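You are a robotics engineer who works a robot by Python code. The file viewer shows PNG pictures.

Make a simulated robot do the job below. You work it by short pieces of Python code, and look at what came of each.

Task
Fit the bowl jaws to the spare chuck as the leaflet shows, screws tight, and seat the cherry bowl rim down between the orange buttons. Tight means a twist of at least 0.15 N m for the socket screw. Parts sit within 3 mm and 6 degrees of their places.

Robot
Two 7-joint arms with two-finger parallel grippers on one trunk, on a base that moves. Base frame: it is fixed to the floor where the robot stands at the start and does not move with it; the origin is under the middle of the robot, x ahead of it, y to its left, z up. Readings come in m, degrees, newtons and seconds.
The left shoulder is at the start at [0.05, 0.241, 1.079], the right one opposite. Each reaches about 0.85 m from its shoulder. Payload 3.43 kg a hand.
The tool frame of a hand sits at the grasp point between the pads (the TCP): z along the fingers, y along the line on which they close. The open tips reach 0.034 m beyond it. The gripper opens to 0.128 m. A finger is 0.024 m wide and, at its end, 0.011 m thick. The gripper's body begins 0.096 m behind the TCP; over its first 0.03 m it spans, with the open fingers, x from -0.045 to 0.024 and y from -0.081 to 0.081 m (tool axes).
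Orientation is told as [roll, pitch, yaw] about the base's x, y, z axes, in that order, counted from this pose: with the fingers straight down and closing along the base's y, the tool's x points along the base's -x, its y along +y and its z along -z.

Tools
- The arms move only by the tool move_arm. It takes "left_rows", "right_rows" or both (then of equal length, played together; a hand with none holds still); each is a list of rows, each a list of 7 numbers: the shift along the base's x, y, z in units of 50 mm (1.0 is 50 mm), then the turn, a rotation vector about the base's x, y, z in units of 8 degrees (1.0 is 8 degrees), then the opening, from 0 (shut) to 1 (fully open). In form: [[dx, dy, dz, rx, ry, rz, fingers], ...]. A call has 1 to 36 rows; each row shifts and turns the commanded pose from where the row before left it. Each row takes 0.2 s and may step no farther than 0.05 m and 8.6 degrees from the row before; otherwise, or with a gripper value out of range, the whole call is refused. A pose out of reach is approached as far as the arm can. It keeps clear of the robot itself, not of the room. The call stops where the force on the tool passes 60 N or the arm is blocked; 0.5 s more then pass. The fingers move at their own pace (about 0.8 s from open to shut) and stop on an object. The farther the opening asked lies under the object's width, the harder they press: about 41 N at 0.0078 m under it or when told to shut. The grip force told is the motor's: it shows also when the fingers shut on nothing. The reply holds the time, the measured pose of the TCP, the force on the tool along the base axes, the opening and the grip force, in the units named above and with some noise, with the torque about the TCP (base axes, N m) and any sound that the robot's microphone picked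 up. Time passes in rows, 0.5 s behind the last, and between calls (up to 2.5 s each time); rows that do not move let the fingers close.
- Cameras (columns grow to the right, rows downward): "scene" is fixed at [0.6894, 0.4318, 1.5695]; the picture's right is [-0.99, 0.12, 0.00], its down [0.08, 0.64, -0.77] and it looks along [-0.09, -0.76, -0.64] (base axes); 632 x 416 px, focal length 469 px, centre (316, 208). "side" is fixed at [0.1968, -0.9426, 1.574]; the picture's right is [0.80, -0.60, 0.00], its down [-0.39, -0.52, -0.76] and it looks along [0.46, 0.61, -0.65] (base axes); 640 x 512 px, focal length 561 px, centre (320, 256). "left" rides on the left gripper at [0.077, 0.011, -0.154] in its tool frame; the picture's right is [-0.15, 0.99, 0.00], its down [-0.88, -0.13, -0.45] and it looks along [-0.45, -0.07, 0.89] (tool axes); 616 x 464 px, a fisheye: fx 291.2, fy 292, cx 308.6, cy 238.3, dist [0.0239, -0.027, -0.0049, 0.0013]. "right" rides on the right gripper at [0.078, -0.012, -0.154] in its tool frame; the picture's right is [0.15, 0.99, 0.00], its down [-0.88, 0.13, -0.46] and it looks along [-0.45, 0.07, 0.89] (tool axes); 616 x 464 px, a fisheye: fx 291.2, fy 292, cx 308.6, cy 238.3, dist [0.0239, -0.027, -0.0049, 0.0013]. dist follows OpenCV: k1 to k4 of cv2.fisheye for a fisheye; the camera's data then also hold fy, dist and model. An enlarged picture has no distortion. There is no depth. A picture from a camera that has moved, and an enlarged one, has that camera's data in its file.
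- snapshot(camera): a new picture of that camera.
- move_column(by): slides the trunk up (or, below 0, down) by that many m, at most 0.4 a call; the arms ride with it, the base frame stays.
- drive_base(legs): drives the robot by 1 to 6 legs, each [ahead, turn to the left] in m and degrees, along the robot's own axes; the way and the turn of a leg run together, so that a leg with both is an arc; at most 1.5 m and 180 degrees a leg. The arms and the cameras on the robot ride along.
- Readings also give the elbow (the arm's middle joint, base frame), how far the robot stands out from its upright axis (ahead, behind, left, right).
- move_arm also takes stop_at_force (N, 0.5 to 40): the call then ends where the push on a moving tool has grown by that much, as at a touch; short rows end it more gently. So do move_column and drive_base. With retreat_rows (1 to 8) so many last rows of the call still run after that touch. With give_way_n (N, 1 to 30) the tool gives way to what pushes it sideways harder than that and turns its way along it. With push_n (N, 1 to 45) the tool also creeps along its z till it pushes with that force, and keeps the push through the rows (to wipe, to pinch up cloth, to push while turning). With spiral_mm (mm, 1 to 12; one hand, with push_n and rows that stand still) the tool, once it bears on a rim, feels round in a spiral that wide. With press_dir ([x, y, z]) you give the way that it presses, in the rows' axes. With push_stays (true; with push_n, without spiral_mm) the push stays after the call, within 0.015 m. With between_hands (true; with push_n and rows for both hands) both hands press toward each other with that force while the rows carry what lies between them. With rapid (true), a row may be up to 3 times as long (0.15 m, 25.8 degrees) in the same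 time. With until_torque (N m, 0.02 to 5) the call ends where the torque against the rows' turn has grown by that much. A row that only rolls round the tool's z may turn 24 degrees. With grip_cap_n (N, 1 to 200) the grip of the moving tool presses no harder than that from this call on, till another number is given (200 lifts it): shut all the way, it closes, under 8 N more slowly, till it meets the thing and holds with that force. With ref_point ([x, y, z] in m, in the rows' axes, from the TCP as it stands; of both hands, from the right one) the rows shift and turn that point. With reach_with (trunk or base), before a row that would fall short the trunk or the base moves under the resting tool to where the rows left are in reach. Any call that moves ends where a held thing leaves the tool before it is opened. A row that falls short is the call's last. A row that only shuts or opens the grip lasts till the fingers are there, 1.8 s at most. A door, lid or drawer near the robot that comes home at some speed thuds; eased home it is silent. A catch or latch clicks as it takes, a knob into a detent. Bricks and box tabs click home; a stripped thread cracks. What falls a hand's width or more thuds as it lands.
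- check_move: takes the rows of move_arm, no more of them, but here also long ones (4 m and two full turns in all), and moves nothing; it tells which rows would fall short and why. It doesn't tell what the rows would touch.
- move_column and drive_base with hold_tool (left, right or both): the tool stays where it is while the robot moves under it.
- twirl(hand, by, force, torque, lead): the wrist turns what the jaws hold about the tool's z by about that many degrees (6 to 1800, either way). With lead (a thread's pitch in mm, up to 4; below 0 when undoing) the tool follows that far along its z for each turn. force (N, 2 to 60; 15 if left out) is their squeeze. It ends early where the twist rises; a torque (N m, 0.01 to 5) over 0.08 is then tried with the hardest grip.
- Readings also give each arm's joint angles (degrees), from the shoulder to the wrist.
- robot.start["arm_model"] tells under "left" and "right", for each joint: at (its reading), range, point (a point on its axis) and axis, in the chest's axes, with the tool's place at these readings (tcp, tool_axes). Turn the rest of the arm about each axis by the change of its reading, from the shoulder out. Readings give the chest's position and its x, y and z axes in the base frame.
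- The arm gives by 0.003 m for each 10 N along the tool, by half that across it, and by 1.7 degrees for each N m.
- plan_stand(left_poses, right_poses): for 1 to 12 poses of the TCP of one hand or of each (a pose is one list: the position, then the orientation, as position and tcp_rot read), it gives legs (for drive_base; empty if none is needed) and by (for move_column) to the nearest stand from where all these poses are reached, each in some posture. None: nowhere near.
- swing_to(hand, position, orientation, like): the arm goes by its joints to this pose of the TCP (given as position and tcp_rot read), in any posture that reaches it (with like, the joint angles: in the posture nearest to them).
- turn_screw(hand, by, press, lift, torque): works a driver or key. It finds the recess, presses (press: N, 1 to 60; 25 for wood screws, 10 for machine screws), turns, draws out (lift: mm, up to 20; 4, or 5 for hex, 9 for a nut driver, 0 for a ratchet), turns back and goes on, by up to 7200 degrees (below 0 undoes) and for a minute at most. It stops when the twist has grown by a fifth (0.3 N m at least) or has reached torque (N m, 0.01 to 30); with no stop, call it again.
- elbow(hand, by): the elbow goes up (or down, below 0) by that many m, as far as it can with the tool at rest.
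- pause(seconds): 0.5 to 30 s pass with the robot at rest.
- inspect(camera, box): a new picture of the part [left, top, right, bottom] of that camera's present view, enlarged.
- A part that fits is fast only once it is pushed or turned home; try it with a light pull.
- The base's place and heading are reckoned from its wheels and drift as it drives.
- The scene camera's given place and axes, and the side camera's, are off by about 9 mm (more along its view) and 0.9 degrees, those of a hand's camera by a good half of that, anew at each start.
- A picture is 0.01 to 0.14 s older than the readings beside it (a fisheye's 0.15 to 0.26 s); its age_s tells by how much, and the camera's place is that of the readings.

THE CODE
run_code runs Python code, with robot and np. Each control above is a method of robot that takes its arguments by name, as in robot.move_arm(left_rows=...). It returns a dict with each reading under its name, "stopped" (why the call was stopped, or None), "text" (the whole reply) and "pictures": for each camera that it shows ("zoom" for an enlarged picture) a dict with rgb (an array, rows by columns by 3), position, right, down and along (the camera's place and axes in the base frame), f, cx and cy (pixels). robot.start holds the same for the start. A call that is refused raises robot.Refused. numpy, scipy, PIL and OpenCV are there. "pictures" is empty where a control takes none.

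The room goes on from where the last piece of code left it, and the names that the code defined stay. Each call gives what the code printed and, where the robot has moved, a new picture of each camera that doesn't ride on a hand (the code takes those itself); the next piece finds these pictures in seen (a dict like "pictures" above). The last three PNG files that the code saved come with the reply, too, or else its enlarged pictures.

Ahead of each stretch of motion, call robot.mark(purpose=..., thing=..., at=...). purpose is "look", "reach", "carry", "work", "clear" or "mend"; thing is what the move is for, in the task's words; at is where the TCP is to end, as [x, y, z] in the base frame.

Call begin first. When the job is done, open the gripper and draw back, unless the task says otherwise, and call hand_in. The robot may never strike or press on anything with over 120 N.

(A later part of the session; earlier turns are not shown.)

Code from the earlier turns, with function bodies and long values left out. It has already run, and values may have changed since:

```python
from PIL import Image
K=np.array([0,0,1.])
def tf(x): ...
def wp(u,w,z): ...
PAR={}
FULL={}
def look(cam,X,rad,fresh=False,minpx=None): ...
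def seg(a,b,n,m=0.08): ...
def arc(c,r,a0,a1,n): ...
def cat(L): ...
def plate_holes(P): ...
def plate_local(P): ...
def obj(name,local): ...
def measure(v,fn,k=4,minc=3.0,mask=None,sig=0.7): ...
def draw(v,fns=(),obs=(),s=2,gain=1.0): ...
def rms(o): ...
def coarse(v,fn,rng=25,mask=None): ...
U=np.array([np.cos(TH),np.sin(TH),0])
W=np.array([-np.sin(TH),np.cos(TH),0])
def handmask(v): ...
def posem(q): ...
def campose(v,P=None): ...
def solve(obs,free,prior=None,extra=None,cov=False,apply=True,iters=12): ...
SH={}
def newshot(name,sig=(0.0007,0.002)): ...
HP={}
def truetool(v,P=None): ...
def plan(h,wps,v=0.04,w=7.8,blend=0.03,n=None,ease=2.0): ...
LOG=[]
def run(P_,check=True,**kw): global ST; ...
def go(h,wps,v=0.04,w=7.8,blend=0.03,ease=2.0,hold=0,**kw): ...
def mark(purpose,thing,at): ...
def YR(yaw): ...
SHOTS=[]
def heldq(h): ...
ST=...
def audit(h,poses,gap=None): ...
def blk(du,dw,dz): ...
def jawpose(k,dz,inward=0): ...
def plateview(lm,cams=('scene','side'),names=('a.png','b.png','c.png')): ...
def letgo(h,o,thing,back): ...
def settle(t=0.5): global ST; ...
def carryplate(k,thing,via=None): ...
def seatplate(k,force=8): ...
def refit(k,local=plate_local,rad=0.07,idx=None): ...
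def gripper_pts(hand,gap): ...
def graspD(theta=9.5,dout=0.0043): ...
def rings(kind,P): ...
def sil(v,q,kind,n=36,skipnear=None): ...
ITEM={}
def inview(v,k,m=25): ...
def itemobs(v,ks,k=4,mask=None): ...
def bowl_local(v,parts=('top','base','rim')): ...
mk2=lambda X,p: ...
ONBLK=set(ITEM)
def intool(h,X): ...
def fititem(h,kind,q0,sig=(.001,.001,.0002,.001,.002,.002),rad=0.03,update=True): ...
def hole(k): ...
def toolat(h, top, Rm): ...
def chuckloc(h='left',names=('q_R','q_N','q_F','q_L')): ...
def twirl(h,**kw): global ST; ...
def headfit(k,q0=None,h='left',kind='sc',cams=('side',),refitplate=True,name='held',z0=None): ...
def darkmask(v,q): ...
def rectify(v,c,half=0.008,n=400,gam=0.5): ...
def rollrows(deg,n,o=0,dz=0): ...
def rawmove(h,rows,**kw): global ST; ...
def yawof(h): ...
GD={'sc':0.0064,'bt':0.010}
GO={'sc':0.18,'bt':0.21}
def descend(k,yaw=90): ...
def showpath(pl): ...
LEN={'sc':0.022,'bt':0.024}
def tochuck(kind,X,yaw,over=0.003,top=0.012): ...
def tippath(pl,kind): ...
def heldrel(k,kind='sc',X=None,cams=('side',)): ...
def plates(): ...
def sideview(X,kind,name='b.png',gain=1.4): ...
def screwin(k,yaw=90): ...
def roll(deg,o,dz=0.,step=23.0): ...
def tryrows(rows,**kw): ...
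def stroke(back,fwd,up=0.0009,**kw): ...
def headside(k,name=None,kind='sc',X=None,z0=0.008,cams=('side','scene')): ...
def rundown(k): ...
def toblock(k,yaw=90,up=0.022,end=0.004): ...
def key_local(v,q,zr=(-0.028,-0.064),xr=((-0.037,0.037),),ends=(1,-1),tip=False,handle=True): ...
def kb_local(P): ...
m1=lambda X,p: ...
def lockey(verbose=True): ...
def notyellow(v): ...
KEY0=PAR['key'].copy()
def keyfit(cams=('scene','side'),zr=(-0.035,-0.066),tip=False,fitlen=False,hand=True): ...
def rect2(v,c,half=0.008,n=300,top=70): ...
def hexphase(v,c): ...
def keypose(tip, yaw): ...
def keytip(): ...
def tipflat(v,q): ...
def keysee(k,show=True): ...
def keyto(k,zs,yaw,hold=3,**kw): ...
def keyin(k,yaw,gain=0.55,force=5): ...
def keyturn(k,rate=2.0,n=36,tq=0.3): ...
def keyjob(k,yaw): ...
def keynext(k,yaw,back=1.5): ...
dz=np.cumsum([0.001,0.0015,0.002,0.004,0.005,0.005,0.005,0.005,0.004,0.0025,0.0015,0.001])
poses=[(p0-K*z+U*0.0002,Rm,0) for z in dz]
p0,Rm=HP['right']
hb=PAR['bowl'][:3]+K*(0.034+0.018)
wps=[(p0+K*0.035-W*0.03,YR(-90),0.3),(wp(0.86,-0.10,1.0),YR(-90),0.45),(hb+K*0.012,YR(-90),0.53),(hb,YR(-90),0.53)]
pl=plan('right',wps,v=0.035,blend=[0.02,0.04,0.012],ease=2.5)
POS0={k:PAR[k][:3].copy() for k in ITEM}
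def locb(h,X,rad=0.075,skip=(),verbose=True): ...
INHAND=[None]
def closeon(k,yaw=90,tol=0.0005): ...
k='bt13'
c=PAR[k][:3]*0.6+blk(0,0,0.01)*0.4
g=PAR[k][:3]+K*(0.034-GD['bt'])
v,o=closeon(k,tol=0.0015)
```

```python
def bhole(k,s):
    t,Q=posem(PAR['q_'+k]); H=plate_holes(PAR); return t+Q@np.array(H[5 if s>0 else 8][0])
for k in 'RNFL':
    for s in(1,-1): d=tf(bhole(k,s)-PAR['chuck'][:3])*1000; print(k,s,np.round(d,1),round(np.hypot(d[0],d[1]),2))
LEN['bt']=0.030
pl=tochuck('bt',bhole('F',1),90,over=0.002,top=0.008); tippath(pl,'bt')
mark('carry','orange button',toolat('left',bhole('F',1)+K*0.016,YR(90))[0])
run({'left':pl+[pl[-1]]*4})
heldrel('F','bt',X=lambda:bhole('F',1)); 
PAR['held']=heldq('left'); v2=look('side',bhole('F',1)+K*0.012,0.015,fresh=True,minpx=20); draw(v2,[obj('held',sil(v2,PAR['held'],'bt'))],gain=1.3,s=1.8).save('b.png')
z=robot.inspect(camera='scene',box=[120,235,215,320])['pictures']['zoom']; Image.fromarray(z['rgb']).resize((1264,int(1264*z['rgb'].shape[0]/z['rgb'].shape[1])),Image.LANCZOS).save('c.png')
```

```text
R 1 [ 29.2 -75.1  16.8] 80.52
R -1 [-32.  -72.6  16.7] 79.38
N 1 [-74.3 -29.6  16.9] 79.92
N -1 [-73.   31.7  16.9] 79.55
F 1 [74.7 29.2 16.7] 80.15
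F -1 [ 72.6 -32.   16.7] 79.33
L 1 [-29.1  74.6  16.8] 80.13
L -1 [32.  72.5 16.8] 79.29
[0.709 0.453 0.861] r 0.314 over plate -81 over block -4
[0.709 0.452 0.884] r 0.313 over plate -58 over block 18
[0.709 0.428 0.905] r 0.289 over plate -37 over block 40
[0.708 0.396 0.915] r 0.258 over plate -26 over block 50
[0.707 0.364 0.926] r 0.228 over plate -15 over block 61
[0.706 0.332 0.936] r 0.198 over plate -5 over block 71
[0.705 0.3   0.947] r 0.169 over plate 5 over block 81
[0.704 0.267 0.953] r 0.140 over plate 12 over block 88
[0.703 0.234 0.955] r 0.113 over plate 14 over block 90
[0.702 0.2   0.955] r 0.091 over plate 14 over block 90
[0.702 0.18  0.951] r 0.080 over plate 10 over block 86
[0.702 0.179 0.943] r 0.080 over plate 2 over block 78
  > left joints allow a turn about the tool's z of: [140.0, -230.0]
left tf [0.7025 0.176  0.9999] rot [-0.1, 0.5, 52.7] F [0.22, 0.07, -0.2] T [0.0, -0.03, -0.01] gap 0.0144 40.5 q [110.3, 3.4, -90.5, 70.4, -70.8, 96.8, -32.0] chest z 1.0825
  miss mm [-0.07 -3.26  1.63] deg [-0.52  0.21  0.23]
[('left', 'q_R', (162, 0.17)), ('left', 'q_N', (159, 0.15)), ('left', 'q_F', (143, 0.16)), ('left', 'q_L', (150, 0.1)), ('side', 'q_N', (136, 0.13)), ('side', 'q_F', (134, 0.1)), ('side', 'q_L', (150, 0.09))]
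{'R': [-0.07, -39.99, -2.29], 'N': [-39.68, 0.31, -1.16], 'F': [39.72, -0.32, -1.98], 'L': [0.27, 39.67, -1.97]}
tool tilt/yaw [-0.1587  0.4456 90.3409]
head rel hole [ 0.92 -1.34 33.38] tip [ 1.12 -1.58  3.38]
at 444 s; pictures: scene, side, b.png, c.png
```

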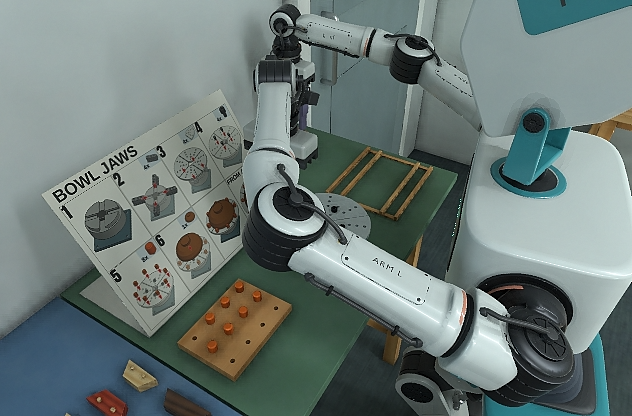

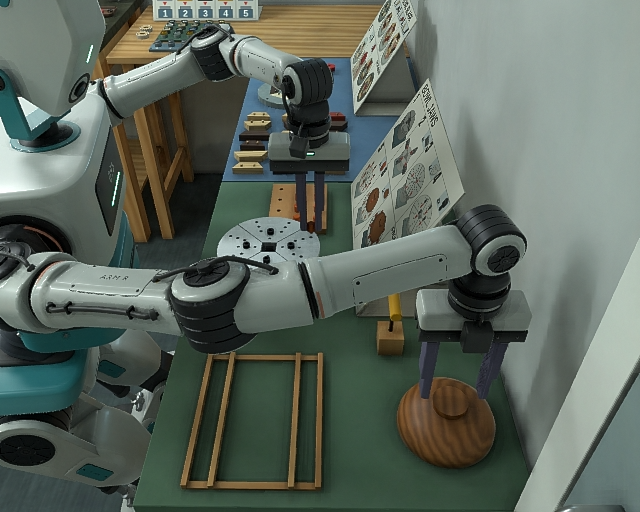

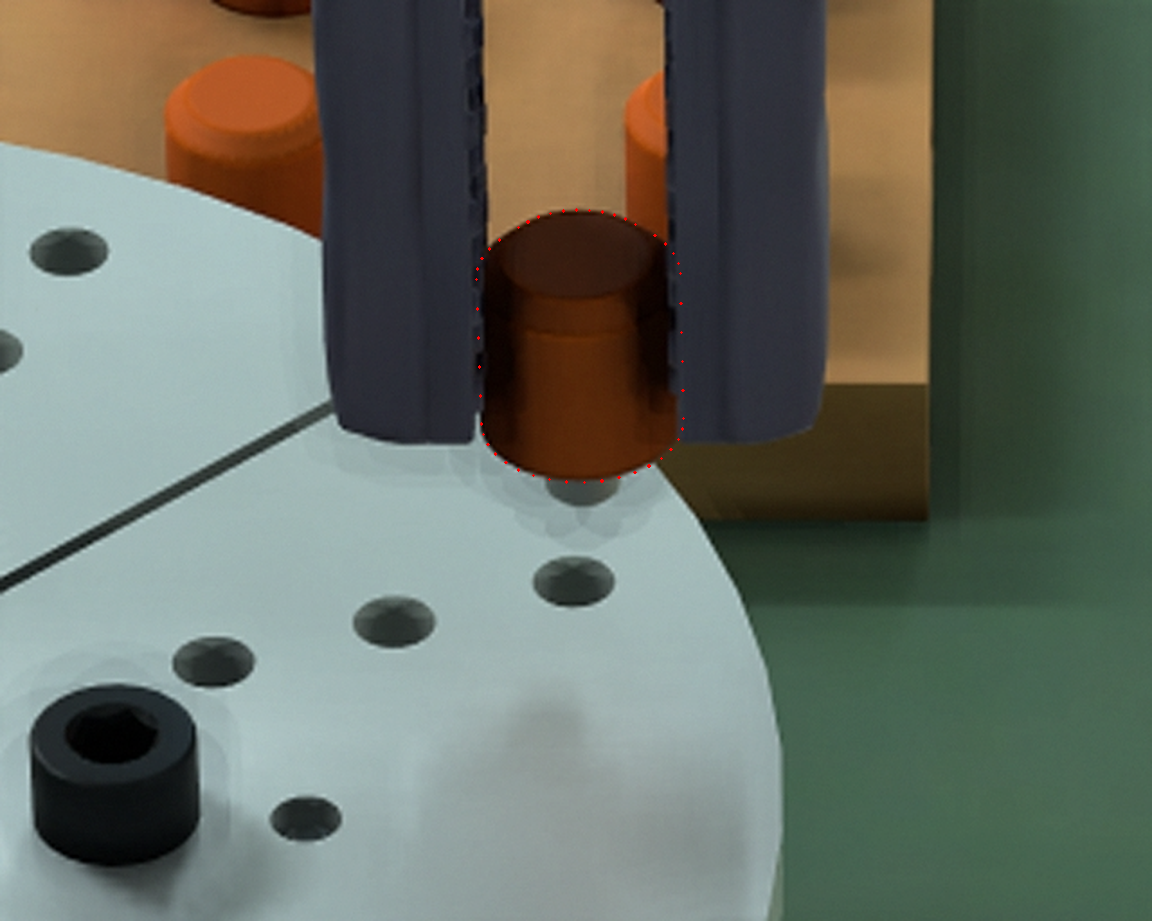

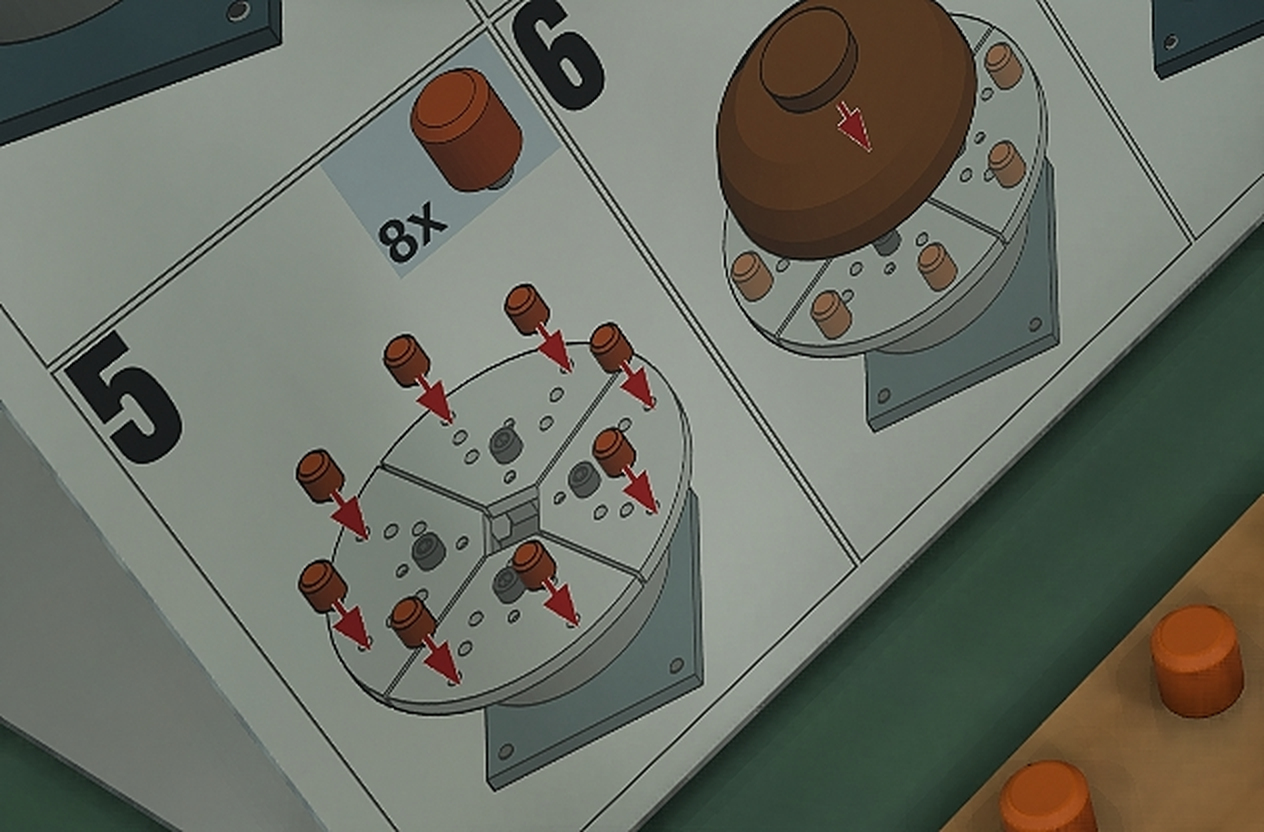

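```python
LEN['bt']=0.023
def btn_err(k,s): q=heldq('left'); return q[:3]-posem(q)[1][:,2]*LEN['bt']-bhole(k,s)
def btn_to(k,s,zs,gain=0.75,hold=3,**kw):
    """tip heights zs above the hole; keeps the orientation, corrects by gain"""
    p,Rm=HP['left']; e=btn_err(k,s); base=p-np.r_[e[:2]*gain,e[2]]
    poses=[(base+K*z,Rm,0) for z in zs]; run({'left':poses+[poses[-1]]*hold},**kw)
def btn_see(k,s,pic=True):
    heldrel(k,'bt',X=lambda:bhole(k,s))
    if pic: PAR['held']=heldq('left'); v2=look('side',bhole(k,s)+K*0.01,0.015,fresh=True,minpx=20); draw(v2,[obj('held',sil(v2,PAR['held'],'bt'))],gain=1.3,s=1.0).save('b.png')
btn_to('F',1,[0.008,0.005,0.003,0.002]); btn_see('F',1)
```

```text
> left joints allow a turn about the tool's z of: [140.0, -230.0]
left tf [0.7013 0.1792 0.9903] rot [-0.1, 0.5, 52.7] F [-0.13, -0.37, -0.05] T [0.01, 0.02, 0.0] gap 0.0144 41.2 q [109.5, 4.2, -91.0, 72.0, -71.4, 95.8, -31.4] chest z 1.0825
  miss mm [-1.55 -0.03 -0.37] deg [-0.12  0.12 -0.09]
[('left', 'q_R', (166, 0.2)), ('left', 'q_N', (159, 0.17)), ('left', 'q_F', (136, 0.14)), ('left', 'q_L', (148, 0.1)), ('side', 'q_N', (134, 0.12)), ('side', 'q_F', (132, 0.12)), ('side', 'q_L', (150, 0.1))]
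{'R': [-0.06, -39.99, -2.28], 'N': [-39.68, 0.31, -1.17], 'F': [39.71, -0.32, -1.94], 'L': [0.27, 39.67, -1.97]}
tool tilt/yaw [-0.1263  0.4574 90.3289]
head rel hole [-0.48  0.75 23.69] tip [-0.35  0.56  0.69]
at 445 s; pictures: scene, side, b.png
```

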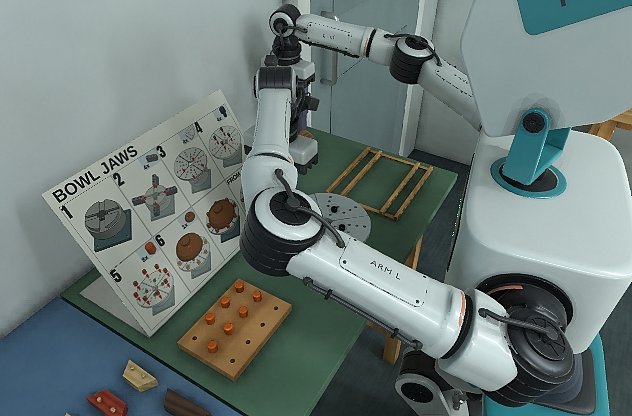

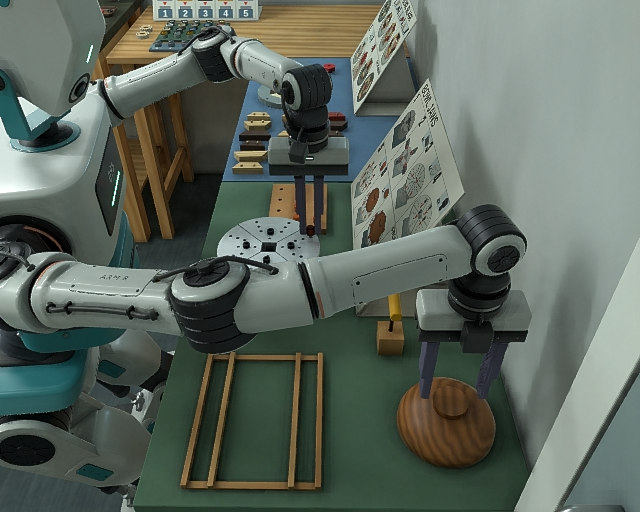

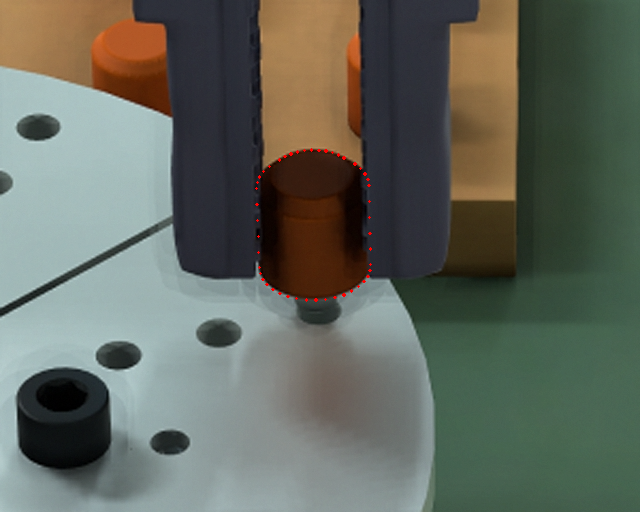

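```python
mark('work','orange button',toolat('left',bhole('F',1)+K*0.016,YR(90))[0])
btn_to('F',1,[0.0,-0.001,-0.0025,-0.0042,-0.006,-0.0075,-0.009,-0.0105,-0.012,-0.013],gain=0.55,hold=2,stop_at_force=12); btn_see('F',1)
v,o=fititem('left','bt',heldq('left'),sig=(.001,.001,.001,.001,.002,.002),update=False)
```

```text
> left joints allow a turn about the tool's z of: [140.0, -230.0]
left tf [0.7016 0.1797 0.9807] rot [-0.2, 0.3, 52.7] F [0.17, 0.43, 10.0] T [0.0, 0.08, 0.01] gap 0.0144 41.0 q [108.7, 4.1, -91.5, 72.3, -72.0, 95.2, -31.2] chest z 1.0826
  miss mm [-0.89 -1.76  6.98] deg [ 0.03 -0.03  0.12]
[('left', 'q_R', (164, 0.19)), ('left', 'q_N', (159, 0.17)), ('left', 'q_F', (132, 0.31)), ('left', 'q_L', (150, 0.11)), ('side', 'q_N', (136, 0.13)), ('side', 'q_F', (123, 0.76)), ('side', 'q_L', (150, 0.1))]
{'R': [-0.03, -39.92, -2.22], 'N': [-39.68, 0.31, -1.16], 'F': [40.07, 0.14, -1.83], 'L': [0.28, 39.7, -1.94]}
tool tilt/yaw [-0.1143  0.253  90.4638]
head rel hole [-0.2   0.34 15.32] tip [-0.07  0.23 -7.68]
held (34, 0.42) move [ 0.01 -0.35  0.55] in tool [ 0.49  0.02 23.23]
at 448 s; pictures: scene, side, b.png
```

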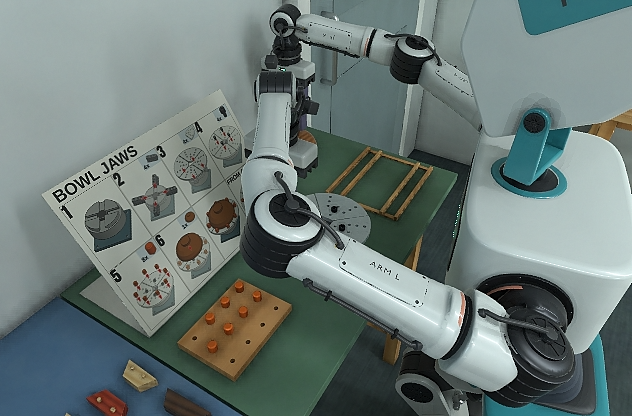

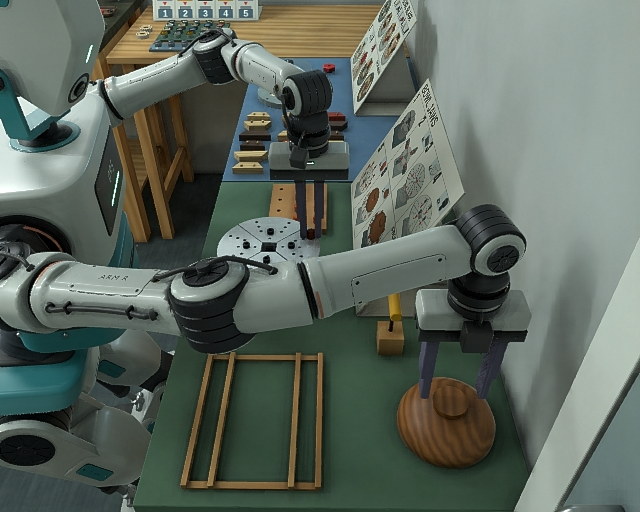

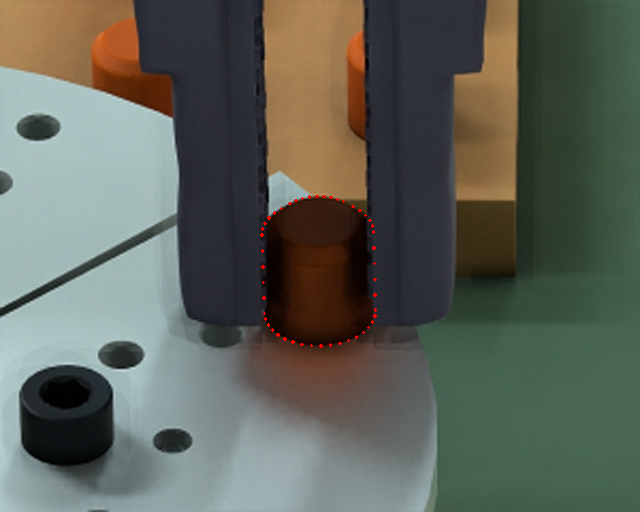

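```python
def upz(dzs,o=0,**kw): return rawmove('left',[[0,0,d/0.05,0,0,0,o] for d in dzs],**kw)
upz([0.002,0.002,0.002,0.0015,0.0012,0,0,0]); btn_see('F',1)
```

```text
> left joints allow a turn about the tool's z of: [140.0, -230.0]
left tf [0.7023 0.1803 0.9836] rot [0.1, 0.0, 52.6] F [-0.08, -0.06, -0.27] T [0.0, 0.01, -0.03] gap 0.0144 41.1 q [109.1, 3.9, -91.3, 71.8, -71.7, 95.8, -31.5] chest z 1.0825
[('left', 'q_R', (165, 0.2)), ('left', 'q_N', (159, 0.18)), ('left', 'q_F', (138, 0.17)), ('left', 'q_L', (150, 0.1)), ('side', 'q_N', (138, 0.14)), ('side', 'q_F', (123, 0.14)), ('side', 'q_L', (150, 0.09))]
{'R': [-0.07, -40.0, -2.28], 'N': [-39.68, 0.31, -1.17], 'F': [40.42, 0.07, -1.16], 'L': [0.28, 39.67, -1.97]}
tool tilt/yaw [ 0.0063  0.0641 90.3693]
head rel hole [ 0.32  0.38 18.96] tip [ 0.4   0.34 -4.04]
at 450 s; pictures: scene, side, b.png
```

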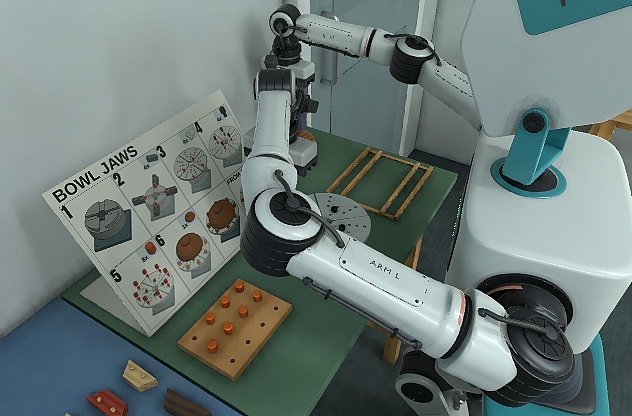

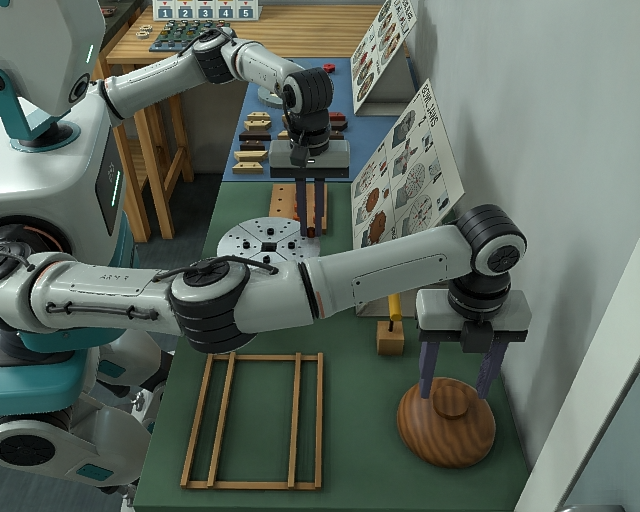

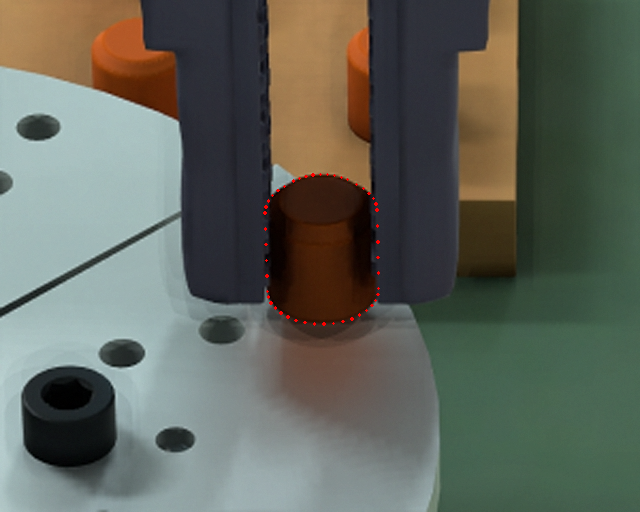

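```python
for idx in(-2,-1):
    S_=SHOTS[idx]; ob=[o for o in S_['obs'] if o['name']=='q_F']; PAR['tmp']=PAR['q_F'].copy()
    ob=[dict(o,fn=obj('tmp',plate_local)) for o in ob]
    P,D=solve(ob,{'tmp':None},cov=True); q=PAR['tmp']; t,Q=posem(q); hb_=t+Q@np.array(plate_holes(PAR)[5][0])
    print([rms(o) for o in ob],'plate',np.round(tf(q[:3]-PAR['chuck'][:3])*1000,2),'normal deg',np.round(np.degrees(tf(Q[:,2])[:2]),2),'hole z',round((hb_[2]-PAR['q_F'][2])*1000,2),np.round(D['tmp']*1000,2))
for l in LOG[-3:]: print([x for x in l['text'].split('\n') if 'sound' in x or 'click' in x or 'heard' in x])
print([ (i,[x for x in l['text'].split('\n') if any(w in x.lower() for w in('sound','click','heard','thud','crack'))]) for i,l in enumerate(LOG) if any(w in l['text'].lower() for w in('sound','click','heard','thud','crack'))])
```

```text
[(132, 0.17), (123, 0.15)] plate [40.07  0.14 16.86] normal deg [0.84 0.72] hole z -0.79 [0.02 0.03 0.04 0.67 1.2  1.46]
[(138, 0.17), (123, 0.13)] plate [40.42  0.08 16.77] normal deg [0.25 0.05] hole z -0.17 [0.02 0.03 0.04 0.68 1.2  1.43]
[]
[]
[]
[]
at 450 s; pictures: none, as the robot has not moved
```

```python
upz([-0.0015,-0.0012,-0.001,-0.001,-0.0008,0,0],stop_at_force=4); btn_see('F',1,pic=False)
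BT={}
def btn_release(k,s):
    mark('clear','orange button',HP['left'][0]); f=ST.get('left_mean force',ST['left_ft_force'])[2]
    rawmove('left',([[0,0,0.0008/0.05,0,0,0,0]] if f>2.5 else [])+[[0,0,0,0,0,0,0.21]])
    name='b_%s%+d'%(k,s); BT[name]=(k,s); INHAND[0]=None
    PAR[name]=np.r_[bhole(k,s)+K*0.0161,0,0,0]
btn_release('F',1)
g,pl=toblock('bt03',up=0.026,end=0.0); showpath(pl)
```

```text
> left joints allow a turn about the tool's z of: [140.0, -230.0]
  > stopped in row 6 (left hand): the force on the tool changed by as much as was asked; the commanded pose now lies on the row's line, as far along as the tool got
left tf [0.7012 0.1796 0.982 ] rot [0.1, 0.1, 52.6] F [0.5, -0.5, 0.0] T [0.02, -0.01, -0.01] gap 0.0144 40.8 q [108.8, 3.9, -91.4, 72.1, -71.9, 95.5, -31.3] chest z 1.0825
[('left', 'q_R', (164, 0.19)), ('left', 'q_N', (159, 0.16)), ('left', 'q_F', (129, 0.2)), ('left', 'q_L', (150, 0.1)), ('side', 'q_N', (136, 0.13)), ('side', 'q_F', (121, 0.35)), ('side', 'q_L', (150, 0.09))]
{'R': [-0.08, -39.97, -2.28], 'N': [-39.68, 0.33, -1.16], 'F': [40.63, 0.12, -1.2], 'L': [0.27, 39.68, -1.96]}
tool tilt/yaw [ 0.0382  0.0892 90.3671]
head rel hole [-0.21 -0.19 15.67] tip [-0.14 -0.23 -7.33]
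  > left joints allow a turn about the tool's z of: [140.0, -230.0]
left tf [0.7012 0.1796 0.982 ] rot [0.1, 0.1, 52.6] F [-0.09, 0.09, -0.23] T [-0.01, 0.01, 0.0] gap 0.0265 0.1 q [108.8, 3.9, -91.4, 72.1, -71.9, 95.5, -31.3] chest z 1.0825
[0.701 0.178 0.959] r 0.079 over plate 17
[0.698 0.199 0.967] r 0.086 over plate 26
[0.694 0.237 0.967] r 0.109 over plate 26
[0.689 0.274 0.965] r 0.139 over plate 24
[0.685 0.311 0.956] r 0.170 over plate 15
[0.68  0.346 0.945] r 0.203 over plate 4
[0.676 0.382 0.934] r 0.237 over plate -8
[0.672 0.418 0.923] r 0.271 over plate -19
[0.668 0.45  0.904] r 0.302 over plate -37
[0.667 0.453 0.881] r 0.306 over plate -61
[0.667 0.453 0.872] r 0.306 over plate -70
at 452 s; pictures: scene, side, 1702_zoom.png, 1703_zoom.png, 1704_zoom.png
```

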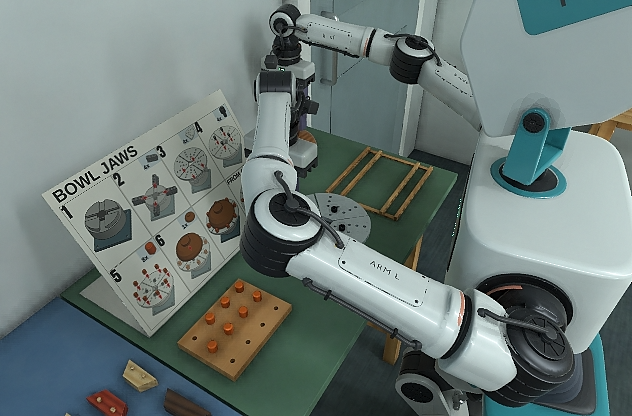

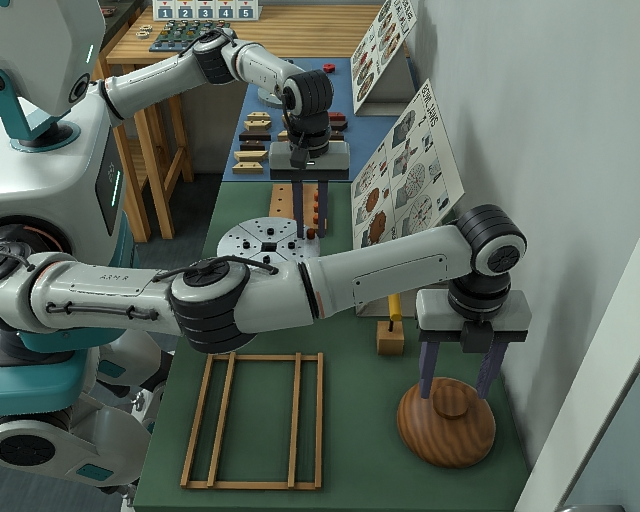

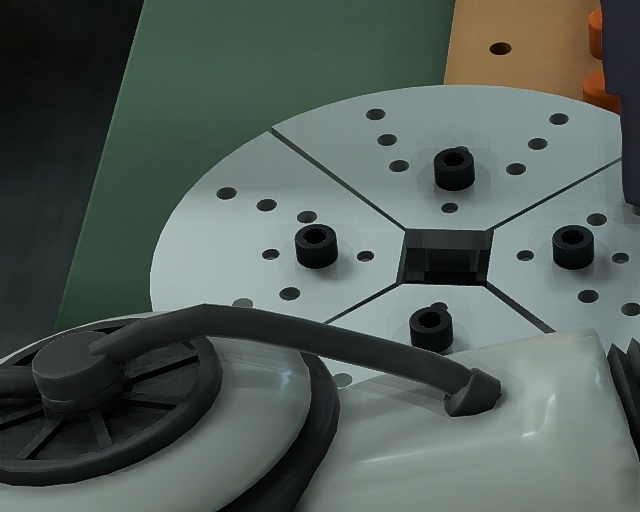

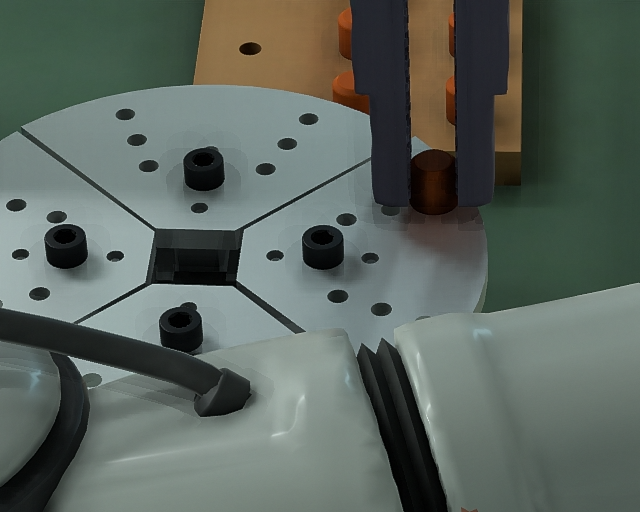

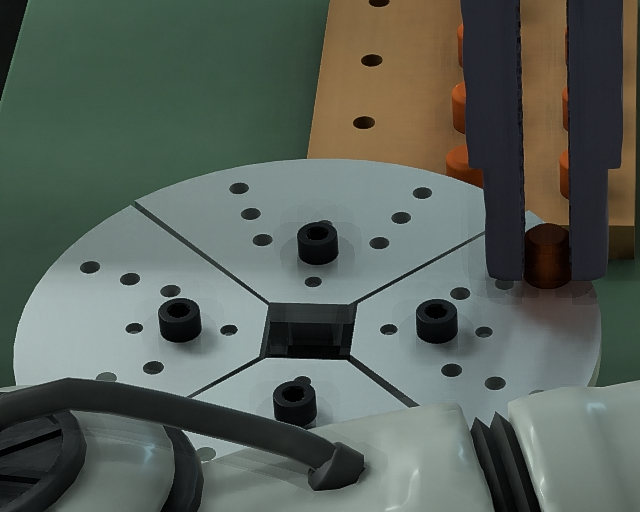

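```python
def btn_fetch(item,k,s):
    g,pl=toblock(item,up=0.026,end=0.0); mark('reach','orange button',g); run({'left':pl+[pl[-1]]*3})
    c=PAR[item][:3]*0.6+blk(0,0,0.01)*0.4; locb('left',c); print('top in tool',np.round(intool('left',PAR[item][:3])*1000,2))
    v,o=closeon(item,tol=0.0025)
    assert 0.0135<ST['left_finger_gap']<0.0165 and rms(o)[0]>20 and rms(o)[1]<1.5
    pl=tochuck('bt',bhole(k,s),90,over=0.003,top=0.018)
    mark('carry','orange button',toolat('left',bhole(k,s)+K*0.016,YR(90))[0])
    run({'left':pl+[pl[-1]]*4}); btn_see(k,s,pic=False)
    PAR['held']=heldq('left'); v,o=fititem('left','bt',heldq('left')); draw(v,[obj('held',sil(v,PAR['held'],'bt')),obj('q_'+k,plate_local)],gain=1.3,s=1.0).save('a.png')
    print('tip err',np.round(tf(btn_err(k,s))*1000,2))
btn_fetch('bt03','R',1)
```

```text
> left joints allow a turn about the tool's z of: [120.0, -220.0]
left tf [0.6685 0.4541 0.9067] rot [0.1, -0.1, 52.1] F [0.06, 0.11, 0.22] T [-0.02, -0.03, 0.0] gap 0.0265 0.1 q [101.1, 47.5, -95.1, 95.5, -82.2, 92.5, -52.9] chest z 1.0856
  miss mm [-0.65  1.05  0.16] deg [ 0.1   0.03 -0.3 ]
shot90 corr [ 1.1  0.3 -1.3  1.1 -1.4  0.4] sd [0.23 0.23 0.08] {'bt01': (38, 0.33), 'bt02': (38, 0.34), 'bt03': (40, 0.17), 'bt11': (46, 0.27), 'bt12': (46, 0.22), 'holes': (56, 0.35), 'block': (34, 0.26)}
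top in tool [ 2.32  0.02 23.01]
  > left joints allow a turn about the tool's z of: [120.0, -220.0]
left tf [0.6685 0.4541 0.9066] rot [0.2, -0.1, 52.1] F [0.2, -0.21, -0.24] T [-0.02, 0.03, 0.02] gap 0.0145 40.5 q [101.1, 47.5, -95.1, 95.5, -82.2, 92.5, -52.9] chest z 1.0856
  miss mm [-0.7  -1.15  1.13] deg [-0.05  0.1  -0.01]
held (32, 0.36) move [0.05 0.11 0.04] in tool [ 2.27 -0.03 22.8 ]
  > left joints allow a turn about the tool's z of: [150.0, -200.0]
left tf [0.6601 0.0758 0.9911] rot [0.0, -0.1, 52.7] F [-0.22, 0.03, 0.07] T [0.0, 0.0, -0.02] gap 0.0145 41.0 q [110.6, -10.5, -87.7, 67.0, -70.8, 96.4, -21.2] chest z 1.0804
  miss mm [ 1.56 -2.36  1.17] deg [-0.02 -0.11  0.39]
[('left', 'q_R', (100, 0.15)), ('left', 'q_N', (136, 0.11)), ('left', 'q_F', (43, 0.17)), ('side', 'q_N', (137, 0.1)), ('side', 'q_F', (102, 0.12))]
{'R': [-0.14, -40.0, -2.35], 'N': [-39.69, 0.29, -1.21], 'F': [40.42, 0.01, -1.18], 'L': [0.27, 39.68, -1.96]}
tool tilt/yaw [-0.1261 -0.0936 90.3533]
head rel hole [ 2.39 -0.96 25.62] tip [ 2.46 -0.97  2.62]
held (33, 0.28) move [ 0.05 -0.01  0.02] in tool [ 2.28 -0.08 22.78]
tip err [ 2.52 -0.98  2.64]
at 460 s; pictures: scene, side, a.png
```

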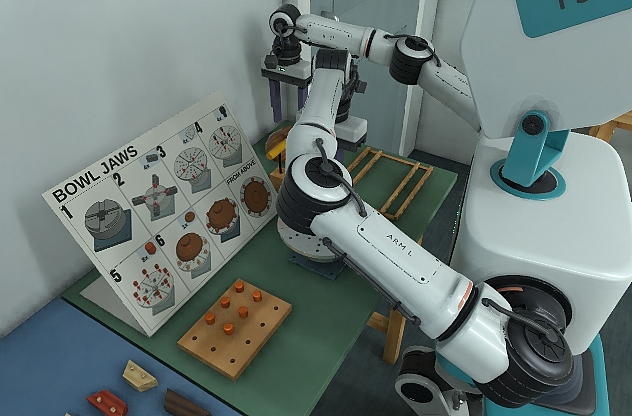

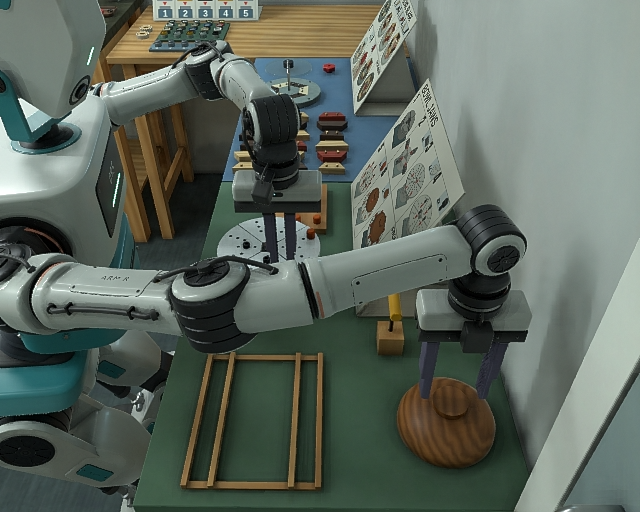

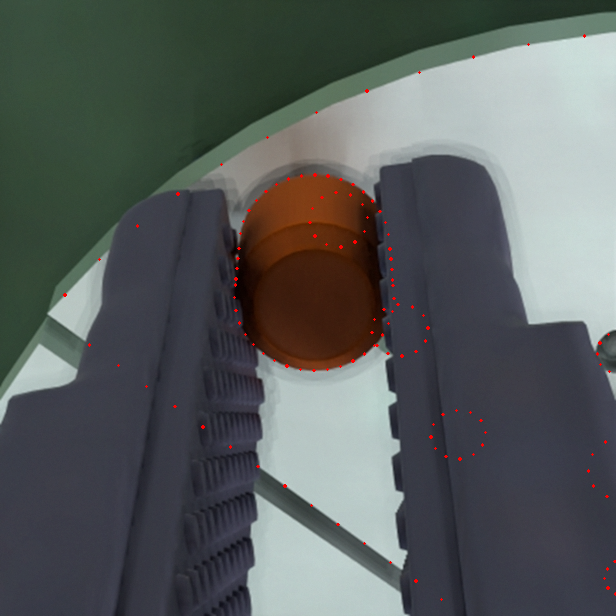

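```python
def btn_insert(k,s):
    mark('work','orange button',toolat('left',bhole(k,s)+K*0.016,YR(90))[0])
    for it in range(2):
        e=btn_err(k,s)
        if np.hypot(*e[:2])<0.0015: break
        z=max(0.0016,e[2]-0.001); btn_to(k,s,[(e[2]+z)/2,z],gain=0.7); btn_see(k,s,pic=False)
    z0=btn_err(k,s)[2]
    zs=[z for z in(0.0035,0.0022,0.0012) if z<z0-0.0004]+[0.0002,-0.001,-0.0028,-0.0047,-0.0063,-0.0076,-0.0087,-0.0095]
    btn_to(k,s,zs,gain=0.55,hold=2,stop_at_force=4); btn_see(k,s,pic=False)
    ok=btn_err(k,s)[2]<-0.0066; print('SEATED' if ok else 'NOT SEATED')
    if ok: btn_release(k,s)
    return ok
btn_insert('R',1)
v=look('left',bhole('R',1)+K*0.008,0.03); draw(v,gain=1.3,s=1).save('a.png')
```

```text
> left joints allow a turn about the tool's z of: [150.0, -200.0]
left tf [0.6565 0.0767 0.9886] rot [0.0, -0.1, 52.7] F [0.14, -0.02, 0.1] T [0.02, 0.01, 0.0] gap 0.0145 41.1 q [110.5, -10.1, -87.7, 67.8, -70.8, 96.2, -20.7] chest z 1.0804
  miss mm [-1.77 -0.38 -0.28] deg [-0.09  0.11 -0.05]
[('left', 'q_R', (97, 0.16)), ('left', 'q_N', (136, 0.14)), ('left', 'q_F', (45, 0.13)), ('side', 'q_N', (136, 0.1)), ('side', 'q_F', (111, 0.12))]
{'R': [-0.08, -40.02, -2.29], 'N': [-39.7, 0.27, -1.23], 'F': [40.41, 0.0, -1.2], 'L': [0.27, 39.68, -1.96]}
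tool tilt/yaw [-0.1318 -0.0261 90.3459]
head rel hole [ 0.6  -0.05 24.26] tip [ 0.69 -0.08  1.26]
  > left joints allow a turn about the tool's z of: [150.0, -200.0]
  > stopped in row 9 (left hand): the force on the tool changed by as much as was asked; the commanded pose now lies on the row's line, as far along as the tool got
left tf [0.6548 0.0762 0.9815] rot [0.0, -0.2, 52.7] F [0.4, -0.3, 1.7] T [-0.02, -0.04, 0.01] gap 0.0145 40.7 q [110.7, -9.9, -89.3, 68.9, -70.0, 94.6, -20.5] chest z 1.0804
[('left', 'q_R', (100, 0.24)), ('left', 'q_N', (118, 0.13)), ('left', 'q_F', (41, 0.18)), ('side', 'q_N', (135, 0.11)), ('side', 'q_F', (104, 0.14))]
{'R': [-0.18, -40.17, -2.06], 'N': [-39.69, 0.27, -1.2], 'F': [40.4, 0.02, -1.25], 'L': [0.27, 39.68, -1.96]}
tool tilt/yaw [-0.1327 -0.0445 90.3864]
head rel hole [-0.22  0.35 15.7 ] tip [-0.13  0.32 -7.3 ]
SEATED
  > left joints allow a turn about the tool's z of: [150.0, -200.0]
left tf [0.6547 0.0762 0.9814] rot [0.0, -0.2, 52.7] F [0.27, -0.33, 0.29] T [0.0, 0.01, -0.02] gap 0.0264 0.1 q [110.7, -9.9, -89.3, 68.9, -70.0, 94.6, -20.5] chest z 1.0804
at 464 s; pictures: scene, side, a.png
```

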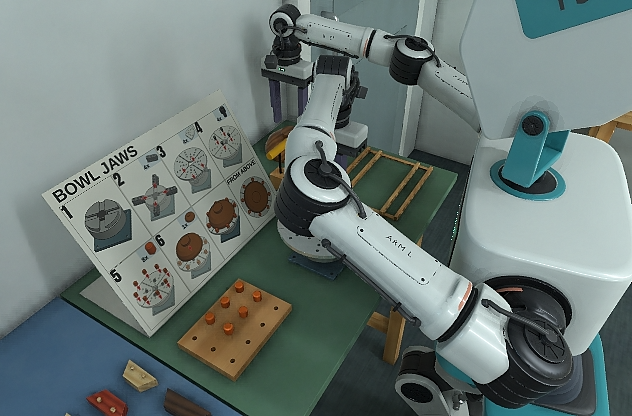

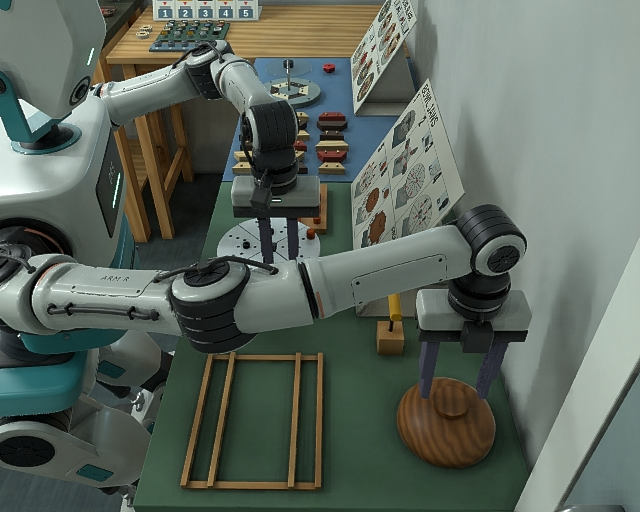

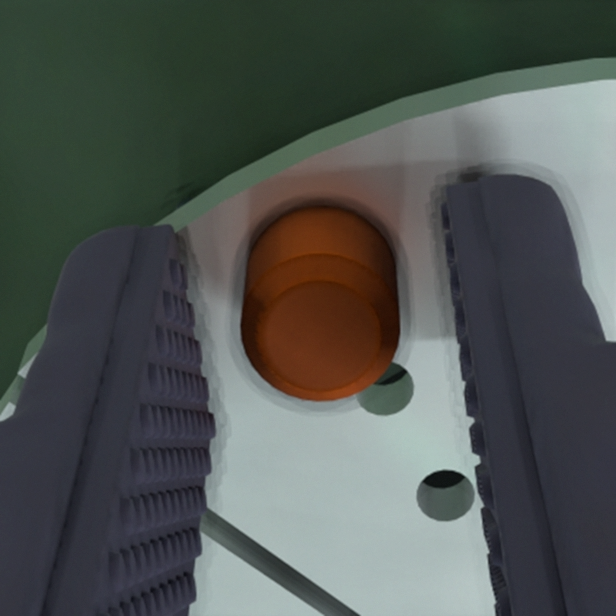

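```python
def btn_cycle(item,k,s):
    btn_fetch(item,k,s); ok=btn_insert(k,s)
    v=look('left',bhole(k,s)+K*0.008,0.03); draw(v,gain=1.3,s=1).save('a.png'); return ok
btn_cycle('bt12','R',-1)
```

```text
> left joints allow a turn about the tool's z of: [120.0, -240.0]
left tf [0.7089 0.4131 0.9028] rot [0.0, -0.2, 52.7] F [0.07, 0.12, -0.25] T [-0.02, 0.0, 0.0] gap 0.0264 0.1 q [100.3, 36.9, -94.6, 85.9, -82.0, 92.1, -51.4] chest z 1.0798
  miss mm [-0.53  1.03 -2.74] deg [-0.01 -0.08  0.28]
shot95 corr [ 0.9  1.2 -0.8  1.  -2.3  0.1] sd [0.2  0.19 0.13] {'bt01': (45, 0.16), 'bt02': (42, 0.18), 'bt11': (38, 0.19), 'bt12': (38, 0.22), 'holes': (60, 0.3), 'block': (33, 0.29)}
top in tool [ 2.96 -0.35 20.6 ]
  > left joints allow a turn about the tool's z of: [120.0, -240.0]
left tf [0.7095 0.41   0.9063] rot [0.0, -0.1, 52.4] F [0.5, 0.0, -0.4] T [-0.02, -0.01, -0.02] gap 0.0147 40.7 q [100.5, 36.4, -94.4, 85.5, -81.8, 92.5, -51.6] chest z 1.0798
  miss mm [-0.74 -3.09  2.33] deg [-0.1   0.25 -0.28]
held (42, 0.84) move [ 0.31  0.24 -0.06] in tool [ 0.48 -0.15 24.15]
  > left joints allow a turn about the tool's z of: [160.0, -200.0]
left tf [0.5955 0.0739 0.9931] rot [-0.1, -0.1, 52.4] F [-0.07, 0.12, -0.05] T [0.01, 0.03, 0.01] gap 0.0147 41.0 q [113.8, -6.5, -86.6, 82.6, -66.7, 93.5, -10.0] chest z 1.0785
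  miss mm [-1.13 -3.27  0.06] deg [-0.09 -0.1   0.05]
[('left', 'q_R', (84, 0.17)), ('left', 'q_N', (64, 0.21)), ('left', 'q_F', (96, 0.14)), ('side', 'q_F', (133, 0.12))]
{'R': [-0.13, -39.93, -2.23], 'N': [-39.61, 0.27, -1.3], 'F': [40.4, -0.0, -1.2], 'L': [0.27, 39.68, -1.96]}
tool tilt/yaw [-0.0956 -0.1056 90.0248]
head rel hole [ 0.88 -2.57 26.39] tip [ 0.92 -2.58  3.39]
held (30, 0.19) move [-0.1  -0.07  0.05] in tool [ 0.55 -0.04 24.1 ]
tip err [ 0.81 -2.66  3.44]
  > left joints allow a turn about the tool's z of: [160.0, -210.0]
left tf [0.5936 0.0768 0.9917] rot [-0.1, -0.1, 52.4] F [0.14, 0.3, -0.02] T [-0.01, -0.02, 0.01] gap 0.0147 41.2 q [113.7, -5.9, -86.7, 83.3, -66.7, 93.4, -9.8] chest z 1.0785
  miss mm [-0.77 -0.21  1.1 ] deg [-0.24  0.09  0.01]
[('left', 'q_R', (82, 0.19)), ('left', 'q_N', (66, 0.18)), ('left', 'q_F', (101, 0.13)), ('side', 'q_F', (133, 0.12))]
{'R': [-0.13, -39.92, -2.27], 'N': [-39.75, 0.38, -1.28], 'F': [40.4, -0.0, -1.19], 'L': [0.27, 39.68, -1.96]}
tool tilt/yaw [-0.1056  0.0018 89.9957]
head rel hole [-0.05  0.08 25.69] tip [-0.01  0.02  2.69]
  > left joints allow a turn about the tool's z of: [160.0, -200.0]
  > stopped in row 10 (left hand): the force on the tool changed by as much as was asked; the commanded pose now lies on the row's line, as far along as the tool got
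left tf [0.5948 0.0761 0.9823] rot [-0.1, -0.1, 52.4] F [-0.3, -0.3, 0.4] T [-0.03, -0.04, -0.02] gap 0.0147 40.9 q [112.8, -5.9, -87.4, 84.2, -67.5, 92.4, -9.4] chest z 1.0785
[('left', 'q_R', (80, 0.19)), ('left', 'q_N', (65, 0.18)), ('left', 'q_F', (100, 0.11)), ('side', 'q_F', (134, 0.11))]
{'R': [-0.1, -40.0, -2.29], 'N': [-39.65, 0.38, -1.28], 'F': [40.4, 0.01, -1.21], 'L': [0.27, 39.68, -1.96]}
tool tilt/yaw [-0.1232 -0.0694 90.0213]
head rel hole [ 0.26  0.31 15.75] tip [ 0.31  0.28 -7.25]
SEATED
  > left joints allow a turn about the tool's z of: [160.0, -200.0]
left tf [0.5948 0.076  0.9823] rot [-0.1, -0.1, 52.4] F [0.29, -0.18, 0.29] T [0.01, 0.06, -0.01] gap 0.0263 0.0 q [112.8, -5.9, -87.4, 84.2, -67.5, 92.4, -9.4] chest z 1.0785
at 476 s; pictures: scene, side, a.png
```

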